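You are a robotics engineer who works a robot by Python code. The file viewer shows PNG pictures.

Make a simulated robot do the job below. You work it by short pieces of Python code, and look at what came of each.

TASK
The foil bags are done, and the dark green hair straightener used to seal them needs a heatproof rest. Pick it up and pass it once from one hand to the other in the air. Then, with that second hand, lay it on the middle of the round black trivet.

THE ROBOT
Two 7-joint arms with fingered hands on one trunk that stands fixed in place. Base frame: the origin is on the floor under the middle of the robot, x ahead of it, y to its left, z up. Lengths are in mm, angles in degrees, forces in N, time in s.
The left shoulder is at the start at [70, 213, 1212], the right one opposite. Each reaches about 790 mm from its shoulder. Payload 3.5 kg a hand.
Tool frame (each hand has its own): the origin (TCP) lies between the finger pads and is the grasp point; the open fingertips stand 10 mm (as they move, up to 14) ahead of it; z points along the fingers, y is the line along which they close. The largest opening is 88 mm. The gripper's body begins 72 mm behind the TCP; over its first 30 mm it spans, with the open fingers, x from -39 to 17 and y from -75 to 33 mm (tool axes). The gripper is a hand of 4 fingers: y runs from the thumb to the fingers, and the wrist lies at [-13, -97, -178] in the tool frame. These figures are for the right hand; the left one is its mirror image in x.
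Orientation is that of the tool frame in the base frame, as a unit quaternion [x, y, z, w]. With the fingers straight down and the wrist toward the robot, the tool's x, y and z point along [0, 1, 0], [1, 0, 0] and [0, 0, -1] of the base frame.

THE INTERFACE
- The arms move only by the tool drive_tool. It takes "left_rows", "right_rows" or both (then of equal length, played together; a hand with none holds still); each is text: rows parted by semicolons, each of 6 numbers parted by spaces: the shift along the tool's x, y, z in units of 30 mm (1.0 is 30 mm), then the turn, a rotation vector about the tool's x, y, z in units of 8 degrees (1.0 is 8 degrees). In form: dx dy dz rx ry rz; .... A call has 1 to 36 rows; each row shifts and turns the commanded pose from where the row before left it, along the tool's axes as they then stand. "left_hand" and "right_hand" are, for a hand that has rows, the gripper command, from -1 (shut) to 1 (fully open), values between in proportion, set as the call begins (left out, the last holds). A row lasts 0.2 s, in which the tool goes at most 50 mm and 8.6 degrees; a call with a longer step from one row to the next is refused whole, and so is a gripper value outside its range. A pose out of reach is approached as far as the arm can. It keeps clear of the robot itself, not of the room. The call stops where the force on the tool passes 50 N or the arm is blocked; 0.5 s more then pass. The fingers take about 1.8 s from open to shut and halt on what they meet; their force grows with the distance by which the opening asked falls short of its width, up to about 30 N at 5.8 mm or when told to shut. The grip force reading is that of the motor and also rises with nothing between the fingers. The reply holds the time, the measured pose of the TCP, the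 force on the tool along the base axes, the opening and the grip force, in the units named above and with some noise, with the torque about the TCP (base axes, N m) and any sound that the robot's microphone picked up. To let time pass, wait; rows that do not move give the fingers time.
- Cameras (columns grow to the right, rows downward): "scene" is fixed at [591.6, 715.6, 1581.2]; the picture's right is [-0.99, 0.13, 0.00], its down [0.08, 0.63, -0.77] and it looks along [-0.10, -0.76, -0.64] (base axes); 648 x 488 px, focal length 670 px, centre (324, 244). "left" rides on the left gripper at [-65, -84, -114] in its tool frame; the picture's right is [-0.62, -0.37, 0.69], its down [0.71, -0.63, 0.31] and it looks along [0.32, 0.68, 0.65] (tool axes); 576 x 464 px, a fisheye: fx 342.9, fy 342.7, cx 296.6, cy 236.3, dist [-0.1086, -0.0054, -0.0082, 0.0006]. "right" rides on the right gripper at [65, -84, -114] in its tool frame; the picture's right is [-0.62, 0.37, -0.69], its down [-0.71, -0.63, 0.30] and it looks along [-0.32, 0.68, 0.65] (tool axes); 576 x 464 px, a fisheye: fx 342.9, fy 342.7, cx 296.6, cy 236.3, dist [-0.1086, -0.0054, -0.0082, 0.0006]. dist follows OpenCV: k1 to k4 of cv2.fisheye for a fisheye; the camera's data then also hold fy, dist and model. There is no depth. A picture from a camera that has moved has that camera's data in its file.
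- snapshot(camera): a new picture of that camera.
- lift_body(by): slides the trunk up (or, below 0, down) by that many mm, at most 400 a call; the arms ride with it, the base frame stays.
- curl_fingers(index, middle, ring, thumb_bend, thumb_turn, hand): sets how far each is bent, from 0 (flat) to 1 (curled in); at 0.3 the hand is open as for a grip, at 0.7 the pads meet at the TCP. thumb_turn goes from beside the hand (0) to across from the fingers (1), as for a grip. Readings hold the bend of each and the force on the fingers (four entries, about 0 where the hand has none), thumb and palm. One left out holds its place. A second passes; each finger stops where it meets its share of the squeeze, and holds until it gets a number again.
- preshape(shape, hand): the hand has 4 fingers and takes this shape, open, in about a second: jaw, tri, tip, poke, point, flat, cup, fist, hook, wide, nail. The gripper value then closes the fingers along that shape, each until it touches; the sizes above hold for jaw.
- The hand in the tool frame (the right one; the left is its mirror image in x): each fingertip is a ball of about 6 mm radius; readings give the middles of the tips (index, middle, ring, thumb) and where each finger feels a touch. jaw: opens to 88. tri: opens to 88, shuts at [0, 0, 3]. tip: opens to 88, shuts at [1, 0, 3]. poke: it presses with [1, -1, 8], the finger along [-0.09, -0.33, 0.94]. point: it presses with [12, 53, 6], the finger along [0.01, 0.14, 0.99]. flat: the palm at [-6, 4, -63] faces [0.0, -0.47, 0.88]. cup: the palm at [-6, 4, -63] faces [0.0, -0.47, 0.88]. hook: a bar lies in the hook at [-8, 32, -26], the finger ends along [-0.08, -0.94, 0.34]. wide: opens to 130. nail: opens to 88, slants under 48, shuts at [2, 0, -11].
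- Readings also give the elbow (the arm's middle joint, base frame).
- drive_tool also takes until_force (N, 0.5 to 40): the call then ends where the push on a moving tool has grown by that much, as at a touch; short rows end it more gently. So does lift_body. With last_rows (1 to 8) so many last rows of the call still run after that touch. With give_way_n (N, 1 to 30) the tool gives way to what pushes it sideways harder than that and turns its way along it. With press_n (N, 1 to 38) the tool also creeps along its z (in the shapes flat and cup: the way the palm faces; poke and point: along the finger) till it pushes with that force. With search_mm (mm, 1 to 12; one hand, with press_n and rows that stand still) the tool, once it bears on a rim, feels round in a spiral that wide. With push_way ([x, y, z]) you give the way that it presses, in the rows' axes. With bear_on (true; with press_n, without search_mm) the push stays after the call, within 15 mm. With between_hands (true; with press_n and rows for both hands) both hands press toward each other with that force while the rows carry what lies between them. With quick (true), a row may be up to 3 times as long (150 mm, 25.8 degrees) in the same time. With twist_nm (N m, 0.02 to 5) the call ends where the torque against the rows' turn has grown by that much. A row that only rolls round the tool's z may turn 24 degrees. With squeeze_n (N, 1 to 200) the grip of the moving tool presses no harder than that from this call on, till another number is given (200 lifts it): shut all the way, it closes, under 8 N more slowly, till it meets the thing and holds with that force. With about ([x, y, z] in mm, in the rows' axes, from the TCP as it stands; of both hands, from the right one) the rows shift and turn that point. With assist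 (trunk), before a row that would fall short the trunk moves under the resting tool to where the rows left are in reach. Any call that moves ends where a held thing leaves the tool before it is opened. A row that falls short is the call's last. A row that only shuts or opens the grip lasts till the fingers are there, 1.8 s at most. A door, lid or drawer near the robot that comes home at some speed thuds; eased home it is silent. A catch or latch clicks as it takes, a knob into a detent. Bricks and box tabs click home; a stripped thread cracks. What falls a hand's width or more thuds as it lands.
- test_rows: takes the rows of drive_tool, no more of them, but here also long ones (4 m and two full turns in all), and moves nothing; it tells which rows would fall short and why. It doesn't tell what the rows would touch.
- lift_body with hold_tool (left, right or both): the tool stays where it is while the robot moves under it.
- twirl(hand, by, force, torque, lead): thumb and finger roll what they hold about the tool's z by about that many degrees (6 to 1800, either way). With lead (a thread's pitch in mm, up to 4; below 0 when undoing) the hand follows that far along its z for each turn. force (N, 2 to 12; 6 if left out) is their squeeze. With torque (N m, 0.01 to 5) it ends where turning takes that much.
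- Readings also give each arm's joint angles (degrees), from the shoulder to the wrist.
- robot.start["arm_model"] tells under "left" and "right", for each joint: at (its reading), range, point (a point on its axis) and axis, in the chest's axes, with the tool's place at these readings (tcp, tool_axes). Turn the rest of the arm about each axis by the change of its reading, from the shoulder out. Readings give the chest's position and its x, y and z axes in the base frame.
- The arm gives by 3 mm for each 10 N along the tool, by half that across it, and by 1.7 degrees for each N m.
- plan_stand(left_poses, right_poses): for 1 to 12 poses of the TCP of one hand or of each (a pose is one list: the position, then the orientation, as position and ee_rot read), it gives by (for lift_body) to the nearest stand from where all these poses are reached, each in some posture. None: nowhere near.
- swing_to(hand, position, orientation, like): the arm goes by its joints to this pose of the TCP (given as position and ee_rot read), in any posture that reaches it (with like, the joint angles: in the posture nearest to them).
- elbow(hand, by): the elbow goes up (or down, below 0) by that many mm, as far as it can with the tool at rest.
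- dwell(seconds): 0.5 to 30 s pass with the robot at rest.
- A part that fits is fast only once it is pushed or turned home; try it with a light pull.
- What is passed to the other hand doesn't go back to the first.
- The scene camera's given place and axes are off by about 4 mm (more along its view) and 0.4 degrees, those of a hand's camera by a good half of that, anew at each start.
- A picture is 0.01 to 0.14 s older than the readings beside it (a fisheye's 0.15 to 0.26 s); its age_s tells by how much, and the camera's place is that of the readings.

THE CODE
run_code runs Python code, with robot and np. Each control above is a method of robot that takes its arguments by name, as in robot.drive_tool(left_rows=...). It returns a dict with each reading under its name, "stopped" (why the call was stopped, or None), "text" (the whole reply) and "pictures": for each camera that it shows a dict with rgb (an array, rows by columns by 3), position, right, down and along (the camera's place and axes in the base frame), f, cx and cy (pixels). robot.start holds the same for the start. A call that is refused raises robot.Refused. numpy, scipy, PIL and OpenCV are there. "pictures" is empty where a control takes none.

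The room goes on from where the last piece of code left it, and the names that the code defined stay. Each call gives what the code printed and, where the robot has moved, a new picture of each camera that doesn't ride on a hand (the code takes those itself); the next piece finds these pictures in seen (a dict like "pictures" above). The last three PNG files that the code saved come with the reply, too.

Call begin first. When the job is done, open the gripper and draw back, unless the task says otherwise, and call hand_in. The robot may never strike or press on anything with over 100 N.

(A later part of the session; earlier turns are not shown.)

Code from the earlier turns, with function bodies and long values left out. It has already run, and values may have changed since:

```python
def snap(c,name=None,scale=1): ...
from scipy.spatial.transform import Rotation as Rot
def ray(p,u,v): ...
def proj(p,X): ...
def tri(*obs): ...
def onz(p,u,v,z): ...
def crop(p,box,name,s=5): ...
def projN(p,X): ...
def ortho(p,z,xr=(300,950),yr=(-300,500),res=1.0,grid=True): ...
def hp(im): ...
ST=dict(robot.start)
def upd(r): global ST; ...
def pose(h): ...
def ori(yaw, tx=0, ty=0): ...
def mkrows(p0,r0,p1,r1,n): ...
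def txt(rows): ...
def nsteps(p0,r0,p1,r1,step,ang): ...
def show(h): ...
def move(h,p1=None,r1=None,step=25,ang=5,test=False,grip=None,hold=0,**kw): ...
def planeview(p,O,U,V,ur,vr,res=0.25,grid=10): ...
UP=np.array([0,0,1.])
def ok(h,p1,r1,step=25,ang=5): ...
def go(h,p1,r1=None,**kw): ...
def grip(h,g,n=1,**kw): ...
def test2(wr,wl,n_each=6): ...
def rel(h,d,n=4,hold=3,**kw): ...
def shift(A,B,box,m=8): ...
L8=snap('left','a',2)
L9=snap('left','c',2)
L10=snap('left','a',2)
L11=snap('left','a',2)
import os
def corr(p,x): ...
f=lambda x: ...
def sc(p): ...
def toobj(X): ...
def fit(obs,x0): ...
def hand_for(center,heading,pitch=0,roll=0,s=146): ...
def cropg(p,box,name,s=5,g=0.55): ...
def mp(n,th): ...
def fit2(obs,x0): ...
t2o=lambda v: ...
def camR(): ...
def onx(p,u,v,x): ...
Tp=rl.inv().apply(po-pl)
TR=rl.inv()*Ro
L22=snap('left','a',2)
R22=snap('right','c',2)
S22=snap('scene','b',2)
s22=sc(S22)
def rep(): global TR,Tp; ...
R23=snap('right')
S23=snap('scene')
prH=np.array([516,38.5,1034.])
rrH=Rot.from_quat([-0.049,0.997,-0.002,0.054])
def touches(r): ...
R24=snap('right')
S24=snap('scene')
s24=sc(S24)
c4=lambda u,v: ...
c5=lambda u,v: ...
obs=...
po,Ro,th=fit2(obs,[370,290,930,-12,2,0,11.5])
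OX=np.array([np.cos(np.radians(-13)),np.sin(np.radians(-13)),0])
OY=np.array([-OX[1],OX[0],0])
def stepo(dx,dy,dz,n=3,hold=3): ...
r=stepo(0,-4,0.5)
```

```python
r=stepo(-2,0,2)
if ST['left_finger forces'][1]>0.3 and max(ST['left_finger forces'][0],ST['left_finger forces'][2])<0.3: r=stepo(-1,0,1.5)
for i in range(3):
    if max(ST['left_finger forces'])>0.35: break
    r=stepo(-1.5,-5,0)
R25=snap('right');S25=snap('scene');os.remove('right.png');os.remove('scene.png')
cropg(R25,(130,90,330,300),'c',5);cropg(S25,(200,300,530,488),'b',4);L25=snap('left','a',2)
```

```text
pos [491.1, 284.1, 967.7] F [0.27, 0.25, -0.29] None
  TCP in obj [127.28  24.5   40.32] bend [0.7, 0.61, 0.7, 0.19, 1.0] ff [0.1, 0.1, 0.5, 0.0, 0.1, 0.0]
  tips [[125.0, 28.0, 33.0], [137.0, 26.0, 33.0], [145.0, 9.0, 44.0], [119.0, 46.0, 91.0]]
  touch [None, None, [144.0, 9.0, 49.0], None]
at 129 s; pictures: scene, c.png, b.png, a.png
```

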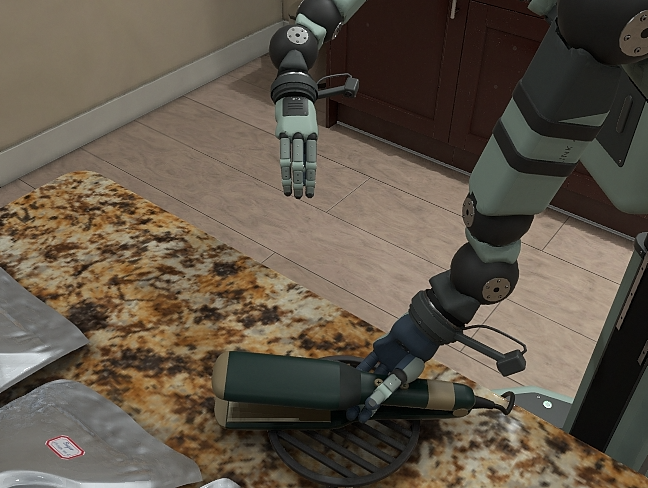

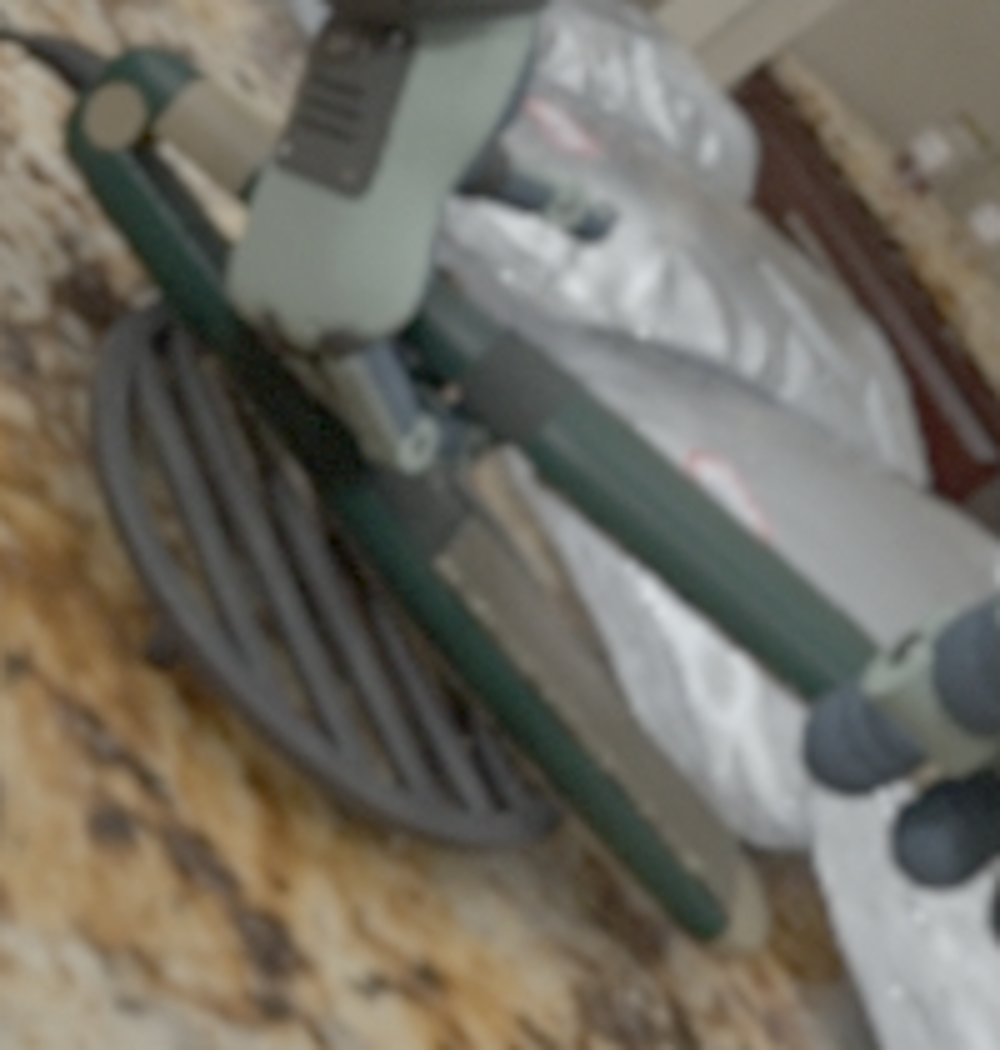

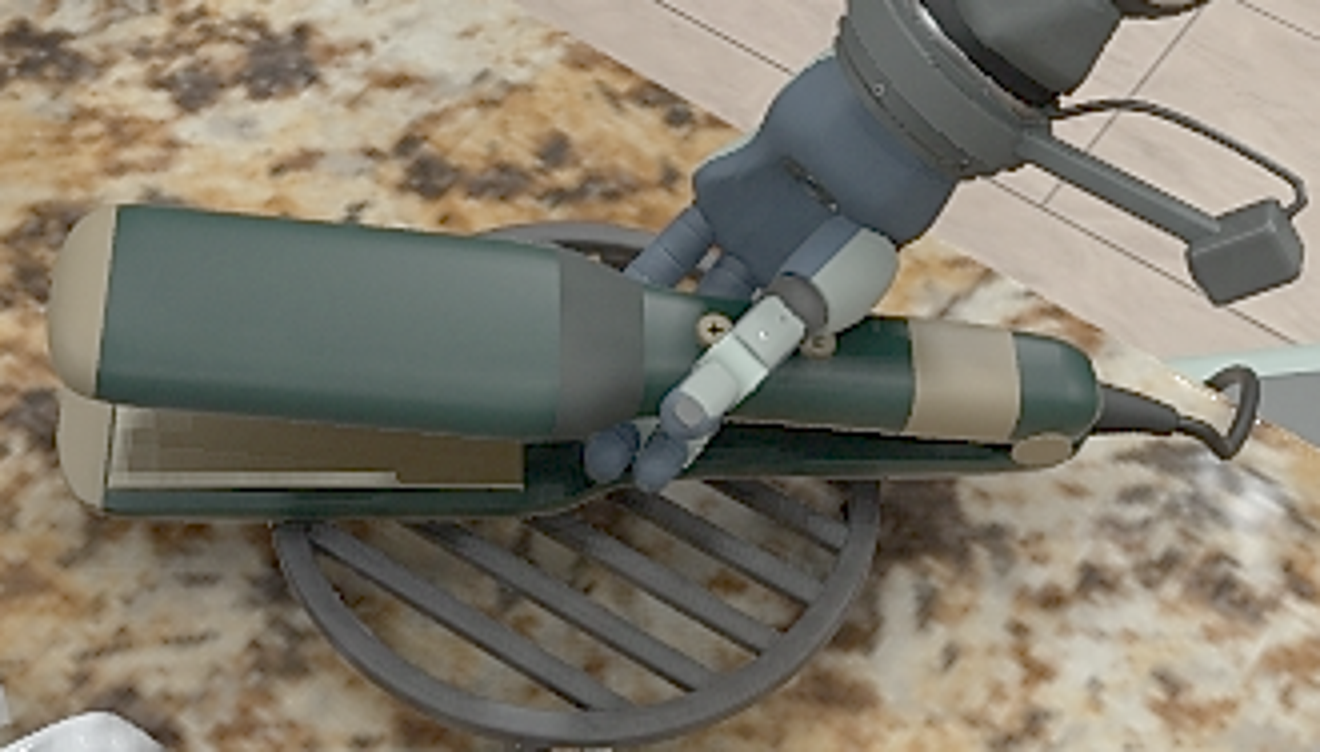

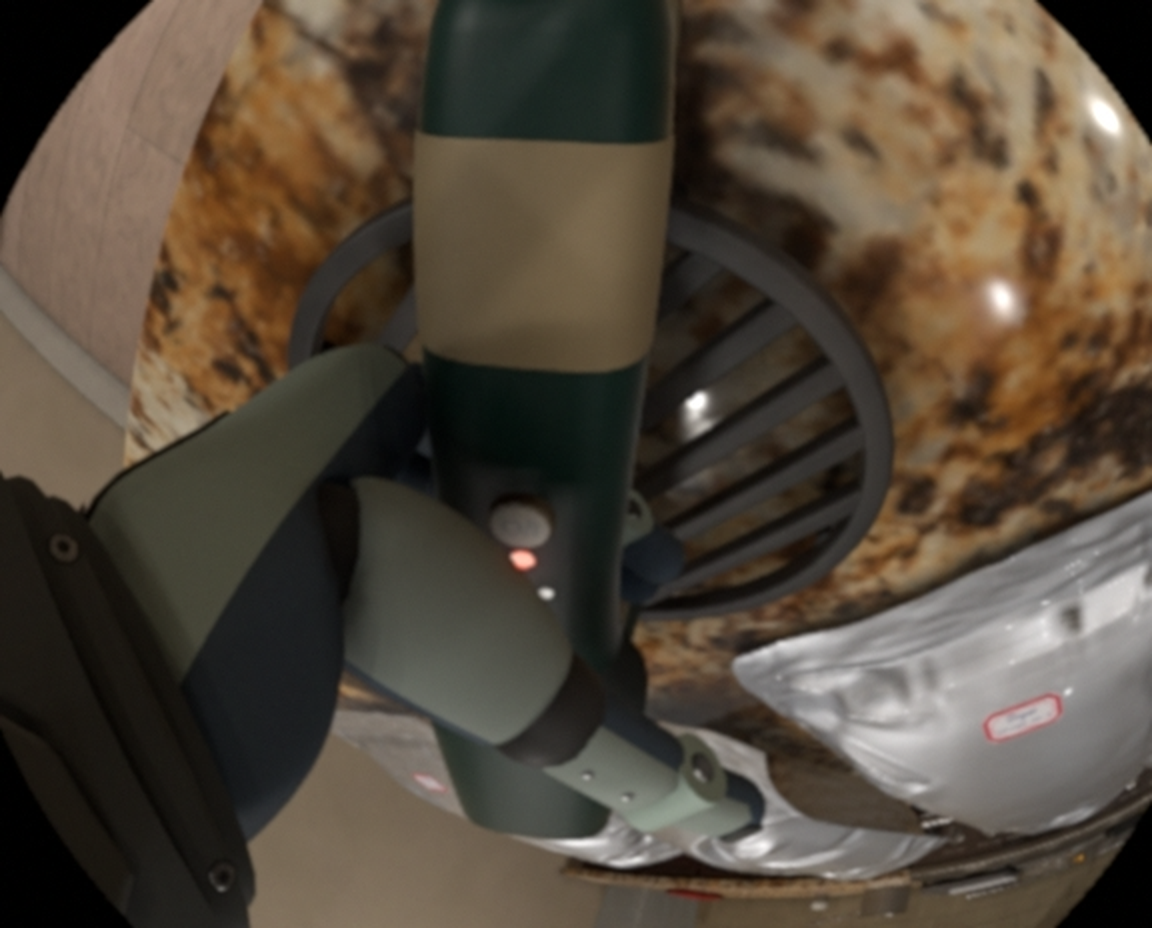

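```python
r=upd(robot.curl_fingers(ring=0.66,hand='left'));rep();touches(r)
for i in range(4):
    if max(ST['left_finger forces'])>0.35: break
    r=stepo(-1.5,-5,0)
R26=snap('right');S26=snap('scene');os.remove('right.png');os.remove('scene.png')
cropg(R26,(130,90,330,300),'c',5);cropg(S26,(200,300,530,488),'b',4);L26=snap('left','a',2)
```

```text
TCP in obj [127.    24.33  40.5 ] bend [0.7, 0.61, 0.66, 0.29, 1.0] ff [0.1, 0.0, 0.0, 0.1, 0.0, 0.1]
  tips [[125.0, 28.0, 33.0], [137.0, 26.0, 33.0], [146.0, 8.0, 41.0], [119.0, 46.0, 90.0]]
  touch []
pos [488.1, 280.6, 968.0] F [-0.15, 0.24, 0.24] None
  TCP in obj [124.95  20.51  40.2 ] bend [0.7, 0.6, 0.66, 0.29, 1.0] ff [0.0, 0.2, 0.0, 0.0, 0.1, 0.1]
  tips [[123.0, 24.0, 33.0], [135.0, 22.0, 31.0], [144.0, 4.0, 41.0], [117.0, 42.0, 88.0]]
  touch []
pos [488.2, 274.2, 970.7] F [0.02, 0.16, 0.06] None
  TCP in obj [126.16  14.    42.29] bend [0.7, 0.59, 0.66, 0.34, 1.0] ff [0.0, 0.0, 0.0, 0.1, 0.1, 0.1]
  tips [[124.0, 18.0, 35.0], [136.0, 16.0, 33.0], [145.0, -2.0, 43.0], [118.0, 35.0, 90.0]]
  touch []
pos [485.4, 271.4, 968.3] F [-0.03, 0.08, -0.14] None
  TCP in obj [123.94  10.99  39.55] bend [0.7, 0.59, 0.66, 0.34, 1.0] ff [0.1, 0.0, 0.1, 0.0, 0.0, 0.0]
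  tips [[122.0, 15.0, 32.0], [134.0, 13.0, 31.0], [143.0, -5.0, 40.0], [116.0, 32.0, 87.0]]
  touch []
pos [483.0, 264.9, 969.6] F [0.01, -0.34, -0.1] None
  TCP in obj [122.72   4.08  40.16] bend [0.7, 0.59, 0.66, 0.34, 1.0] ff [0.0, 0.0, 0.0, 0.1, 0.0, 0.0]
  tips [[120.0, 8.0, 33.0], [132.0, 6.0, 31.0], [142.0, -12.0, 41.0], [115.0, 26.0, 89.0]]
  touch []
at 135 s; pictures: scene, c.png, b.png, a.png
```

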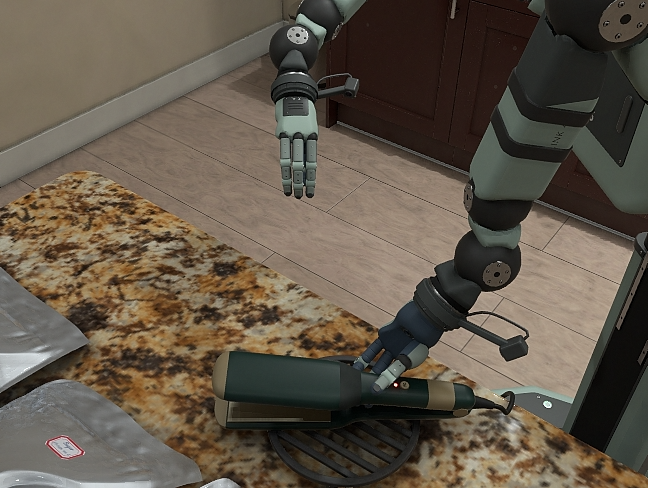

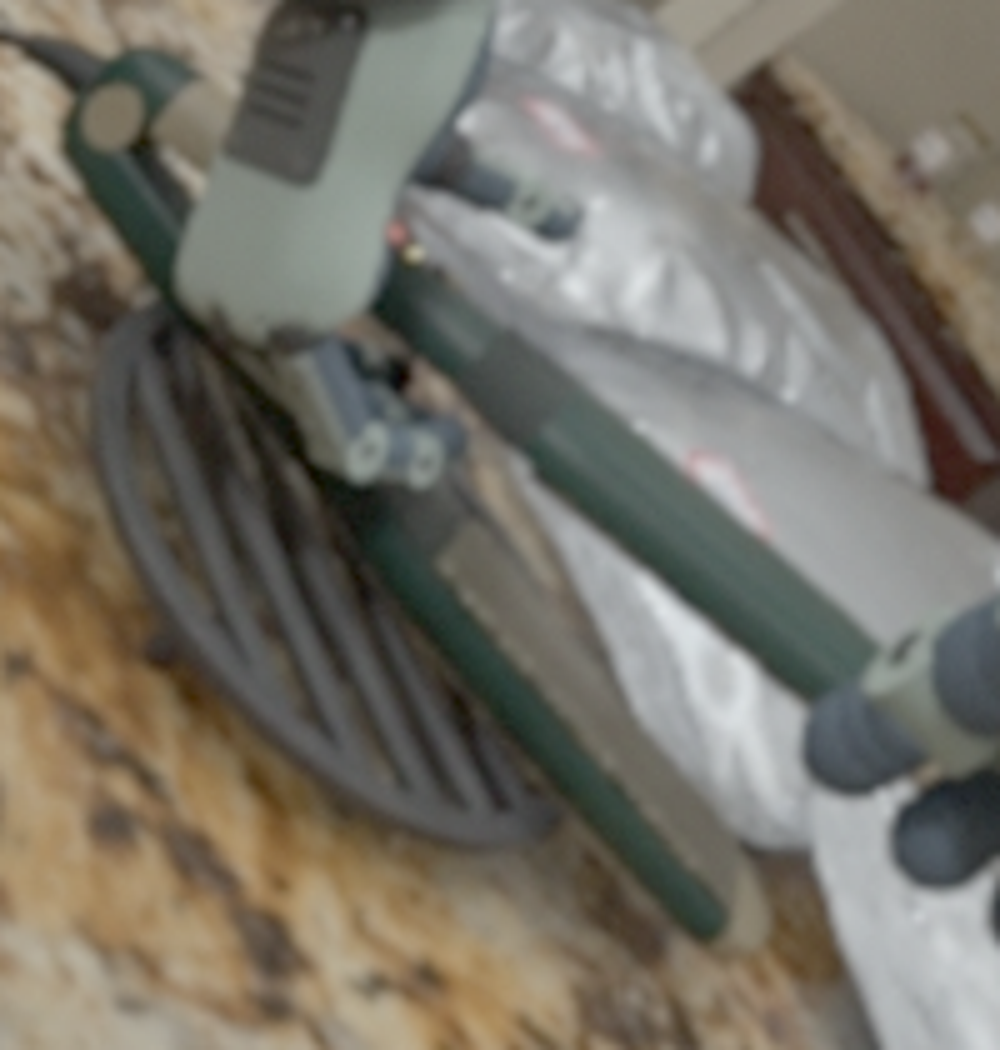

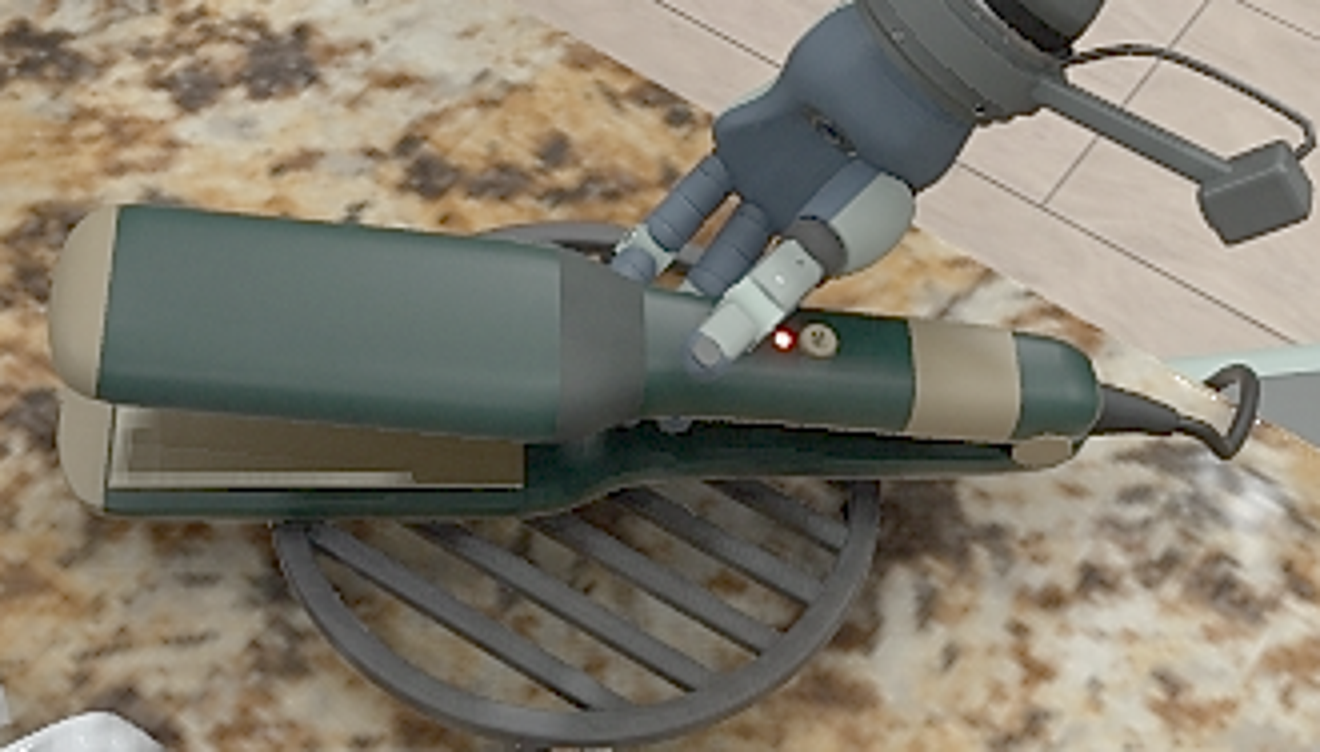

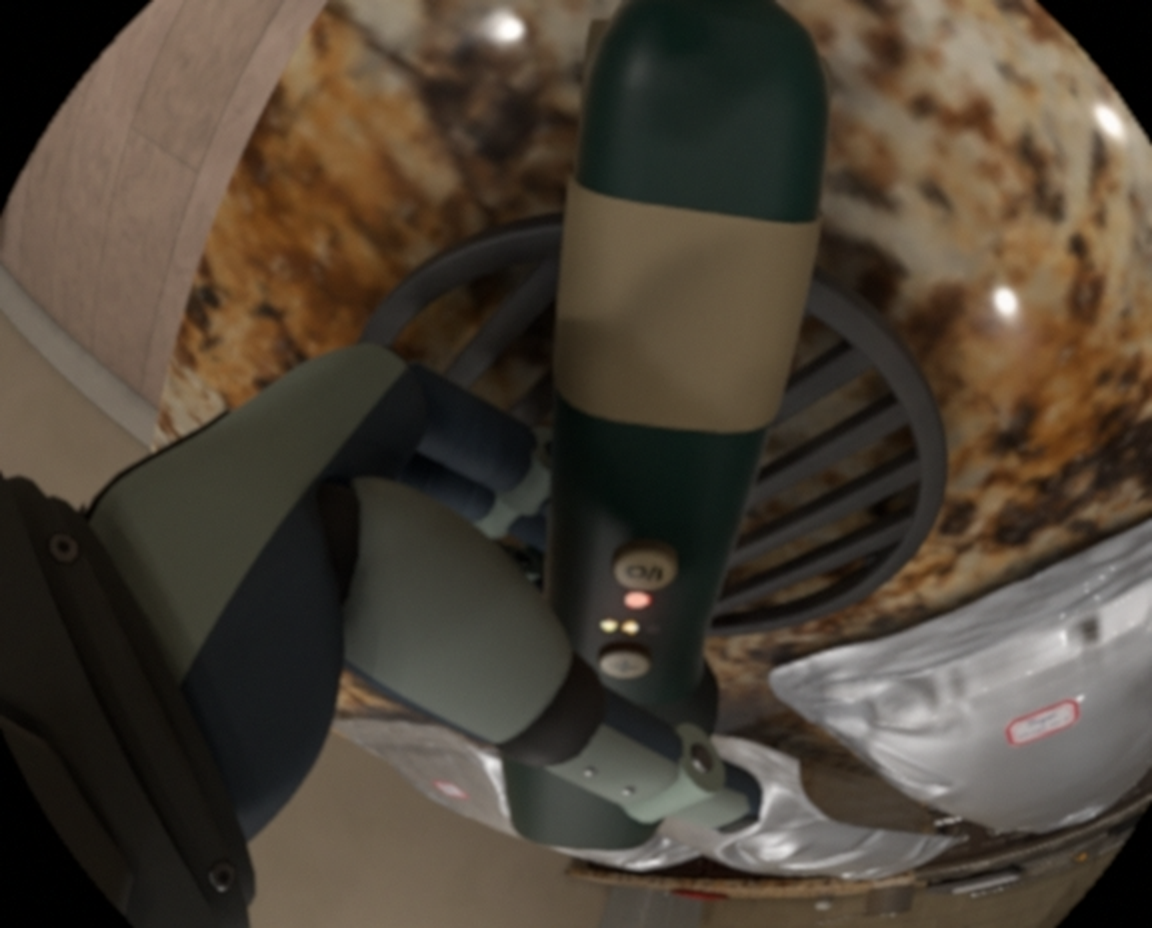

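```python
for i in range(6):
    if max(ST['left_finger forces'])>0.35: break
    r=stepo(-2,-7,0)
R27=snap('right');S27=snap('scene');os.remove('right.png');os.remove('scene.png')
cropg(R27,(110,70,330,300),'c',4);cropg(S27,(200,300,530,488),'b',4);L27=snap('left','a',2)
```

```text
pos [480.0, 259.6, 969.8] F [-0.41, 0.03, 0.03] None
  TCP in obj [120.71  -1.66  39.77] bend [0.7, 0.59, 0.66, 0.34, 1.0] ff [0.0, 0.0, 0.0, 0.0, 0.0, 0.1]
  tips [[118.0, 2.0, 33.0], [130.0, 0.0, 31.0], [139.0, -18.0, 40.0], [113.0, 20.0, 89.0]]
  touch []
pos [473.7, 253.5, 969.2] F [-0.4, 0.05, -0.13] None
  TCP in obj [115.61  -8.69  38.41] bend [0.7, 0.59, 0.66, 0.34, 1.0] ff [0.0, 0.0, 0.1, 0.0, 0.1, 0.1]
  tips [[113.0, -5.0, 31.0], [125.0, -7.0, 29.0], [134.0, -25.0, 39.0], [108.0, 13.0, 87.0]]
  touch []
pos [470.8, 247.8, 970.3] F [0.11, 0.23, 0.34] None
  TCP in obj [113.77 -14.89  38.88] bend [0.7, 0.59, 0.66, 0.34, 1.0] ff [0.0, 0.1, 0.0, 0.0, 0.0, 0.0]
  tips [[111.0, -11.0, 32.0], [124.0, -13.0, 30.0], [133.0, -31.0, 40.0], [106.0, 7.0, 88.0]]
  touch []
pos [467.6, 241.2, 968.9] F [-0.34, -0.07, 0.38] None
  TCP in obj [111.82 -21.79  36.78] bend [0.7, 0.59, 0.66, 0.34, 1.0] ff [0.1, 0.0, 0.1, 0.1, 0.0, 0.1]
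  tips [[109.0, -18.0, 30.0], [122.0, -20.0, 28.0], [131.0, -38.0, 37.0], [104.0, -0.0, 86.0]]
  touch []
pos [465.8, 234.2, 969.6] F [-0.13, -0.3, 0.33] None
  TCP in obj [111.29 -29.03  36.76] bend [0.7, 0.59, 0.66, 0.35, 1.0] ff [0.0, 0.1, 0.0, 0.1, 0.0, 0.0]
  tips [[109.0, -25.0, 30.0], [121.0, -27.0, 28.0], [130.0, -45.0, 37.0], [103.0, -7.0, 86.0]]
  touch []
pos [461.9, 226.8, 970.4] F [0.12, 0.18, 0.22] None
  TCP in obj [108.76 -37.04  36.75] bend [0.7, 0.59, 0.66, 0.35, 1.0] ff [0.0, 0.1, 0.0, 0.0, 0.1, 0.1]
  tips [[106.0, -33.0, 30.0], [119.0, -35.0, 28.0], [128.0, -53.0, 37.0], [101.0, -15.0, 86.0]]
  touch []
at 143 s; pictures: scene, c.png, b.png, a.png
```

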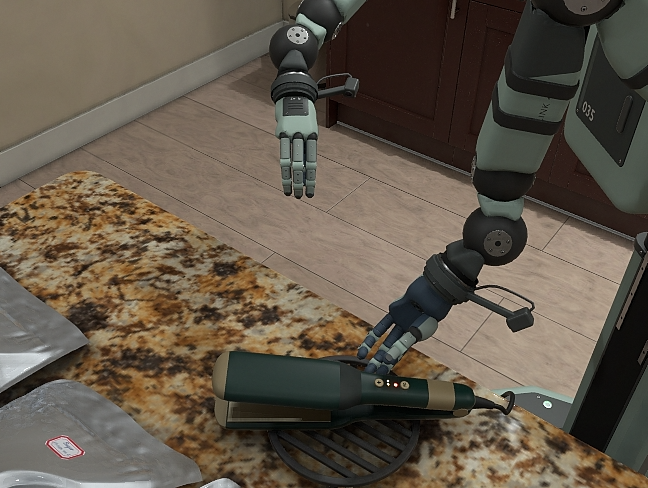

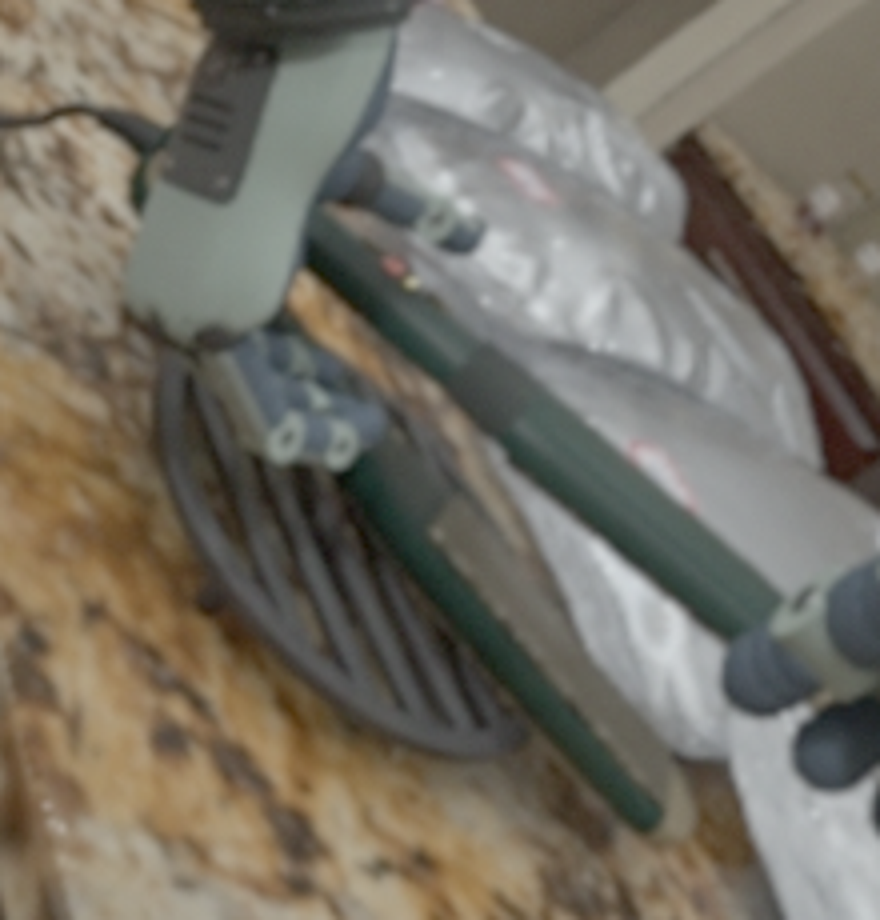

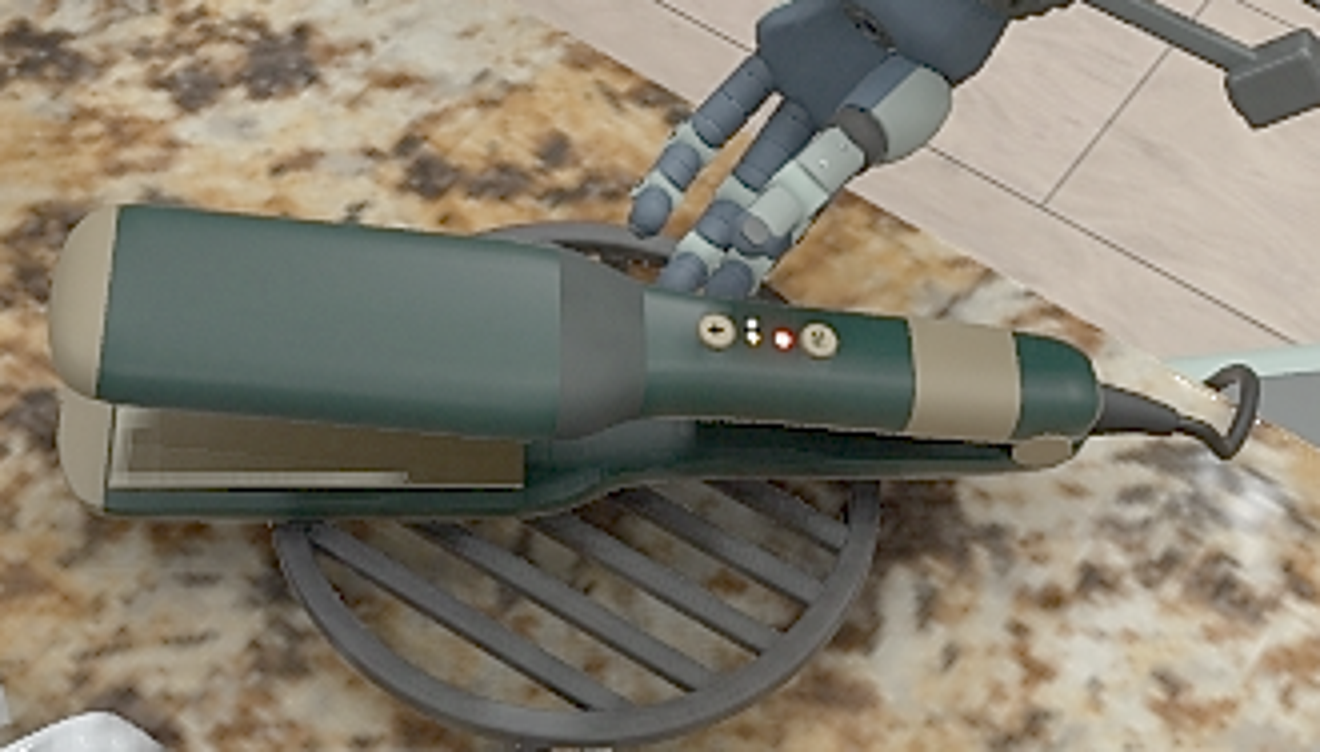

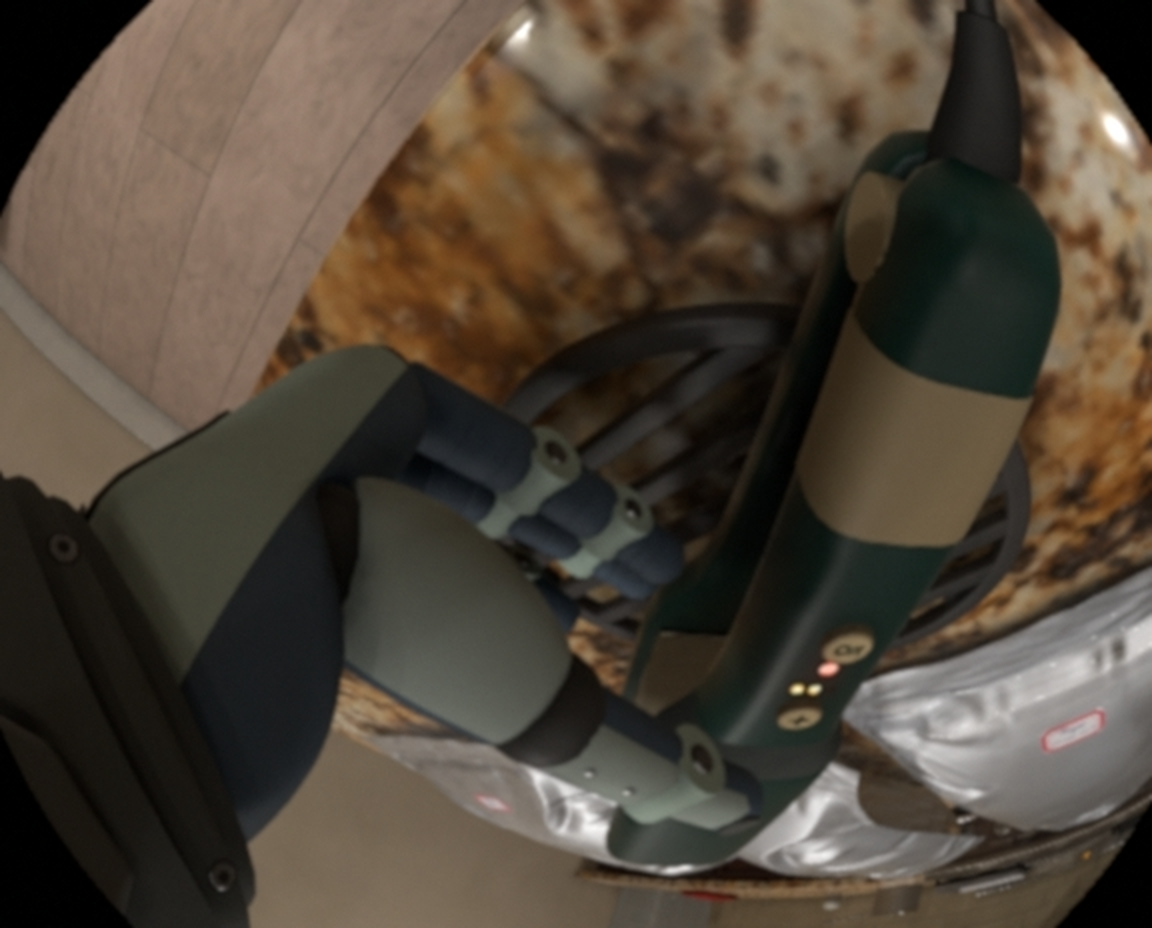

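```python
r=stepo(-3,-12,10)
r=stepo(0,-10,90,n=6)
L28=snap('left','a',2)
go('left',[440,270,1085],ori(-70,ty=10),step=15,ang=4,hold=2)
r=upd(robot.preshape(shape='poke',hand='left'));show('left');print(ST['left_fingertips'],ST['left_bend'])
os.remove('a.png')
L29=snap('left','a',2);R29=snap('right','c',2);S29=snap('scene','b',2)
```

```text
pos [455.3, 217.5, 979.0] F [0.15, 0.04, -0.51] None
  TCP in obj [103.82 -48.16  44.23] bend [0.7, 0.59, 0.66, 0.35, 1.0] ff [0.1, 0.0, 0.0, 0.0, 0.1, 0.0]
  tips [[101.0, -44.0, 37.0], [114.0, -46.0, 35.0], [123.0, -64.0, 45.0], [96.0, -27.0, 93.0]]
  touch []
pos [452.5, 205.8, 1068.9] F [-0.05, 0.38, 0.05] None
  TCP in obj [101.94 -68.88 132.51] bend [0.7, 0.59, 0.66, 0.35, 1.0] ff [0.0, 0.0, 0.1, 0.0, 0.0, 0.0]
  tips [[100.0, -65.0, 125.0], [112.0, -67.0, 124.0], [121.0, -85.0, 133.0], [94.0, -47.0, 181.0]]
  touch []
left t 151.0 pos [442.2, 270.7, 1083.4] q [0.981, 0.174, 0.085, -0.016] F [-0.1, 0.9, 0.9] M [0.0, -0.04, 0.04] open 42.3 grip 0.0 ff [0.0, 0.1, 0.0, 0.1, 0.0, 0.0] J [168.3, 46.3, -0.5, 118.3, 9.9, -31.4, -97.2] elb [139.3, 424.7, 1409.4] stopped None
left t 152.6 pos [442.1, 270.8, 1083.3] q [0.981, 0.174, 0.085, -0.016] F [-0.5, 0.0, 0.6] M [-0.02, -0.01, -0.01] open 0.0 grip 0.1 ff [0.1, 0.1, 0.1, 0.0, 0.0, 0.1] J [168.3, 46.3, -0.5, 118.3, 9.9, -31.4, -97.2] elb [139.3, 424.7, 1409.4] stopped None
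[[-1.1, 4.4, 4.1], [8.1, -2.6, -36.7], [21.0, -6.2, -43.4], [-9.6, 1.9, -31.0]] [0.68, 0.91, 0.93, 1.0, 0.91]
at 153 s; pictures: scene, a.png, c.png, b.png
```

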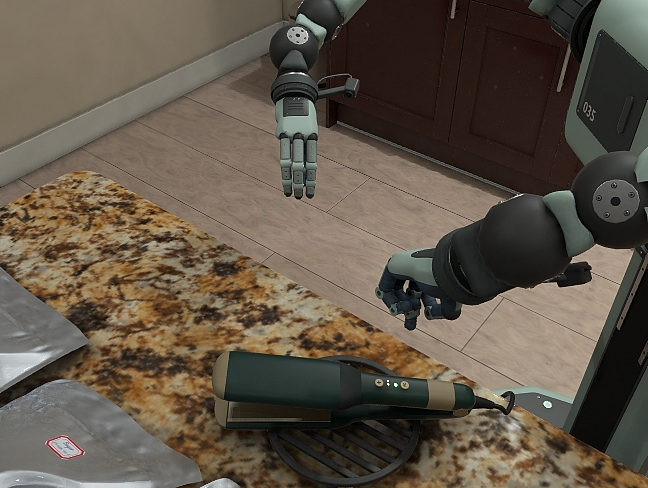

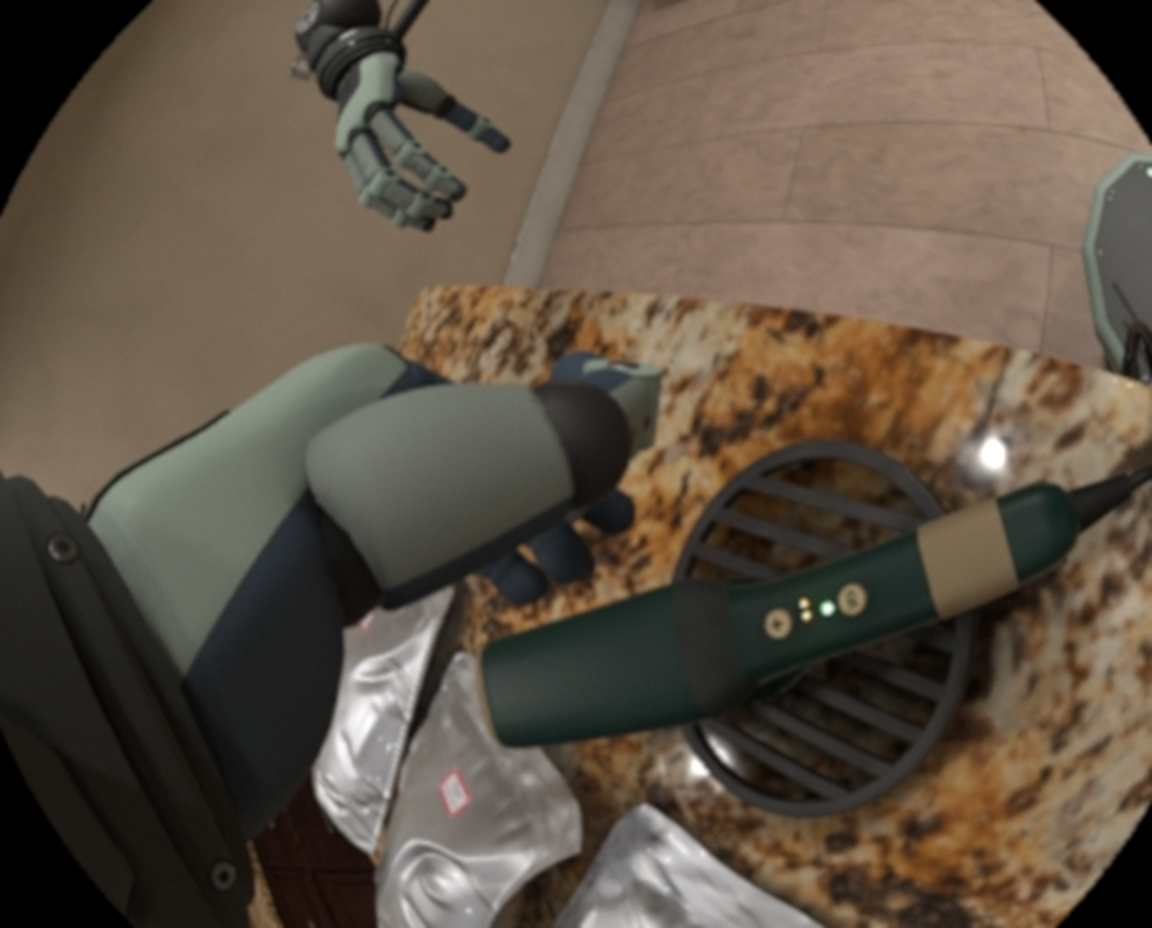

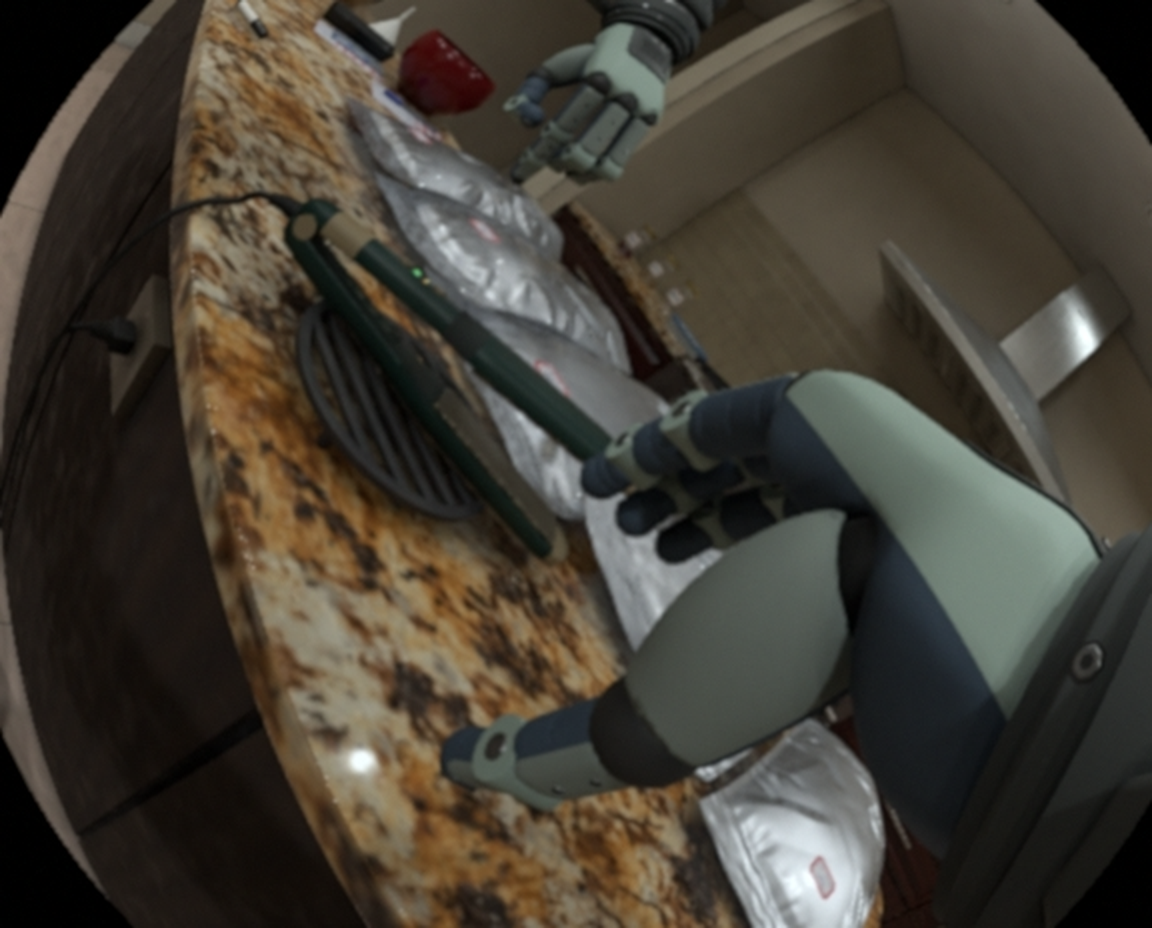

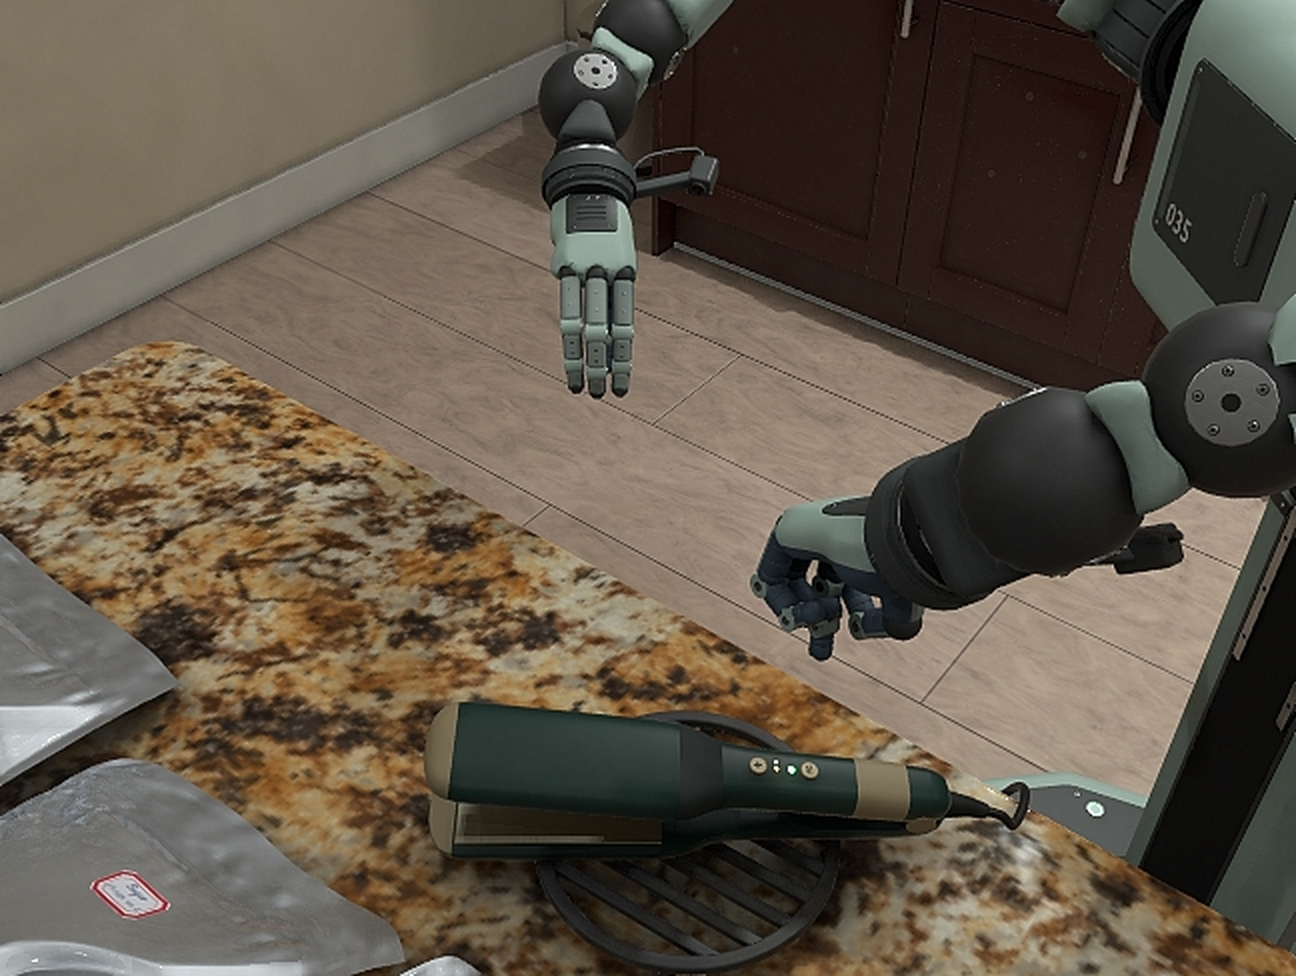

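```python
s27=sc(S27)
print('O/I',tri((L26,645/2,568/2),(L27,847/2,648/2),(L29,852/2,599/2)),tri((L29,852/2,599/2),(s27,*c4(819,341))))
print('+',tri((L26,625/2,661/2),(L27,800/2,718/2),(L29,778/2,623/2)))
obs=[(R26,'hR',c5(114,116)),(R26,'rR',c5(437,562)),(R26,'fR',c5(727,915)),
     (s27,'b1',c4(716,330)),(s27,'b2',c4(819,341)),(s27,'hL',c4(1041,451)),(s27,'rL',c4(524,488)),(s27,'fL',c4(108,487)),(s27,'utip',c4(49,300)),
     (L27,'b1',(400,359)),(L27,'b2',(423.5,324)),(L27,'hR',(435,113)),(L27,'rR',(662/2,632/2)),(L29,'b1',(389,311.5)),(L29,'b2',(426,299.5))]
po,Ro,th=fit2(obs,[370,290,930,-12,2,0,11.5]);print('centre',po+Ro.apply([146,0,0]),'mid body',po+Ro.apply([146,0,30]),'button',po+Ro.apply(mp('b2',th)))
NB=Ro.apply(Rot.from_euler('y',-th,degrees=True).apply([0,0,1]));print('normal',NB)
print('tip proj',proj(L29,pose('left')[0]+pose('left')[1].apply([-1.1,4.4,4.1]))*2)
```

```text
O/I (array([437.89, 271.34, 987.78]), [1.9, 1.2, 3.0]) (array([439.13, 268.48, 987.67]), [0.2, 0.2])
+ (array([466.93, 268.24, 992.25]), [1.8, 1.5, 3.2])
pose [358.34 273.42 936.61  -8.01   1.51  -7.89  11.35] 
res mm [-3.5  -3.21 -2.34 -2.31 -0.12 -1.53 -1.01  1.18 -1.05  0.78  1.17  2.41 -0.51  0.39 -0.97  1.22  3.99 -0.75 -3.97  0.5  -3.62  0.93 -5.28  0.88
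 -3.17 -0.04 -0.05  1.13 -0.52  1.33 -0.22]
centre [502.86 253.07 932.76] mid body [504.21 257.04 962.47] button [440.3  269.31 987.6 ]
normal [-0.15  0.16  0.98]
tip proj [641.48 585.33]
at 153 s; pictures: none, as the robot has not moved
```

```python
BT=np.array([438.7,270.0,987.6])
FD=np.array([0.09,-0.33,0.94]);FD/=np.linalg.norm(FD)
want=np.array([0.22,-0.2,-0.95]);want/=np.linalg.norm(want)
r0=ori(-75,ty=10);a=r0.apply(FD);rv=np.cross(a,want);RP=Rot.from_rotvec(rv/np.linalg.norm(rv)*np.arcsin(np.linalg.norm(rv)))*r0
print(a,RP.apply([0,0,1]),RP.apply([13,-97,-178]),RP.apply([-65,-84,-114]))
PT=np.array([-1,-1,8.])
def tcp_for(pt): return np.array(pt)-RP.apply(PT)
print(ok('left',tcp_for(BT+want*15),RP))
go('left',tcp_for(BT-want*30),RP,step=10,ang=3,hold=4)
print(ST['left_fingertips'],ST['left_bend'])
L30=snap('left','a',2);R30=snap('right');S30=snap('scene');os.remove('right.png');os.remove('scene.png')
cropg(R30,(140,60,300,200),'c',6);cropg(S30,(340,300,500,420),'b',7)
pl,rl=pose('left');tip=pl+rl.apply(ST['left_fingertips'][0]);print('tip',tip,proj(L30,tip)*2,(proj(sc(S30),tip)-[340,300])*7,(proj(R30,tip)-[140,60])*6,'btn',proj(L30,BT)*2,(proj(sc(S30),BT)-[340,300])*7,(proj(R30,BT)-[140,60])*6)
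```

```text
[ 0.16  0.38 -0.91] [ 0.19 -0.52 -0.83] [-33.23 176.03  95.76] [-95.51 115.37  42.93]
True
left t 156.0 pos [432.3, 278.4, 1024.4] q [0.952, 0.09, 0.072, 0.283] F [-0.4, 0.0, 0.2] M [-0.04, 0.0, -0.01] open 0.0 grip 0.1 ff [0.1, 0.0, 0.1, 0.0, 0.0, 0.1] J [145.7, 73.0, 3.3, 102.0, -11.0, -55.0, -110.4] elb [142.1, 494.5, 1268.9] stopped None
[[-1.9, 0.8, 2.8], [6.9, -3.0, -39.6], [20.8, -6.0, -45.8], [-5.7, -1.6, -34.8]] [0.71, 0.93, 0.95, 1.0, 1.0]
tip [ 431.08  275.87 1022.36] [643.02 592.49] [533.63 486.06] [472.81 270.94] btn [737.14 658.86] [457.7 604. ] [370.03 408.77]
at 156 s; pictures: scene, a.png, c.png, b.png
```

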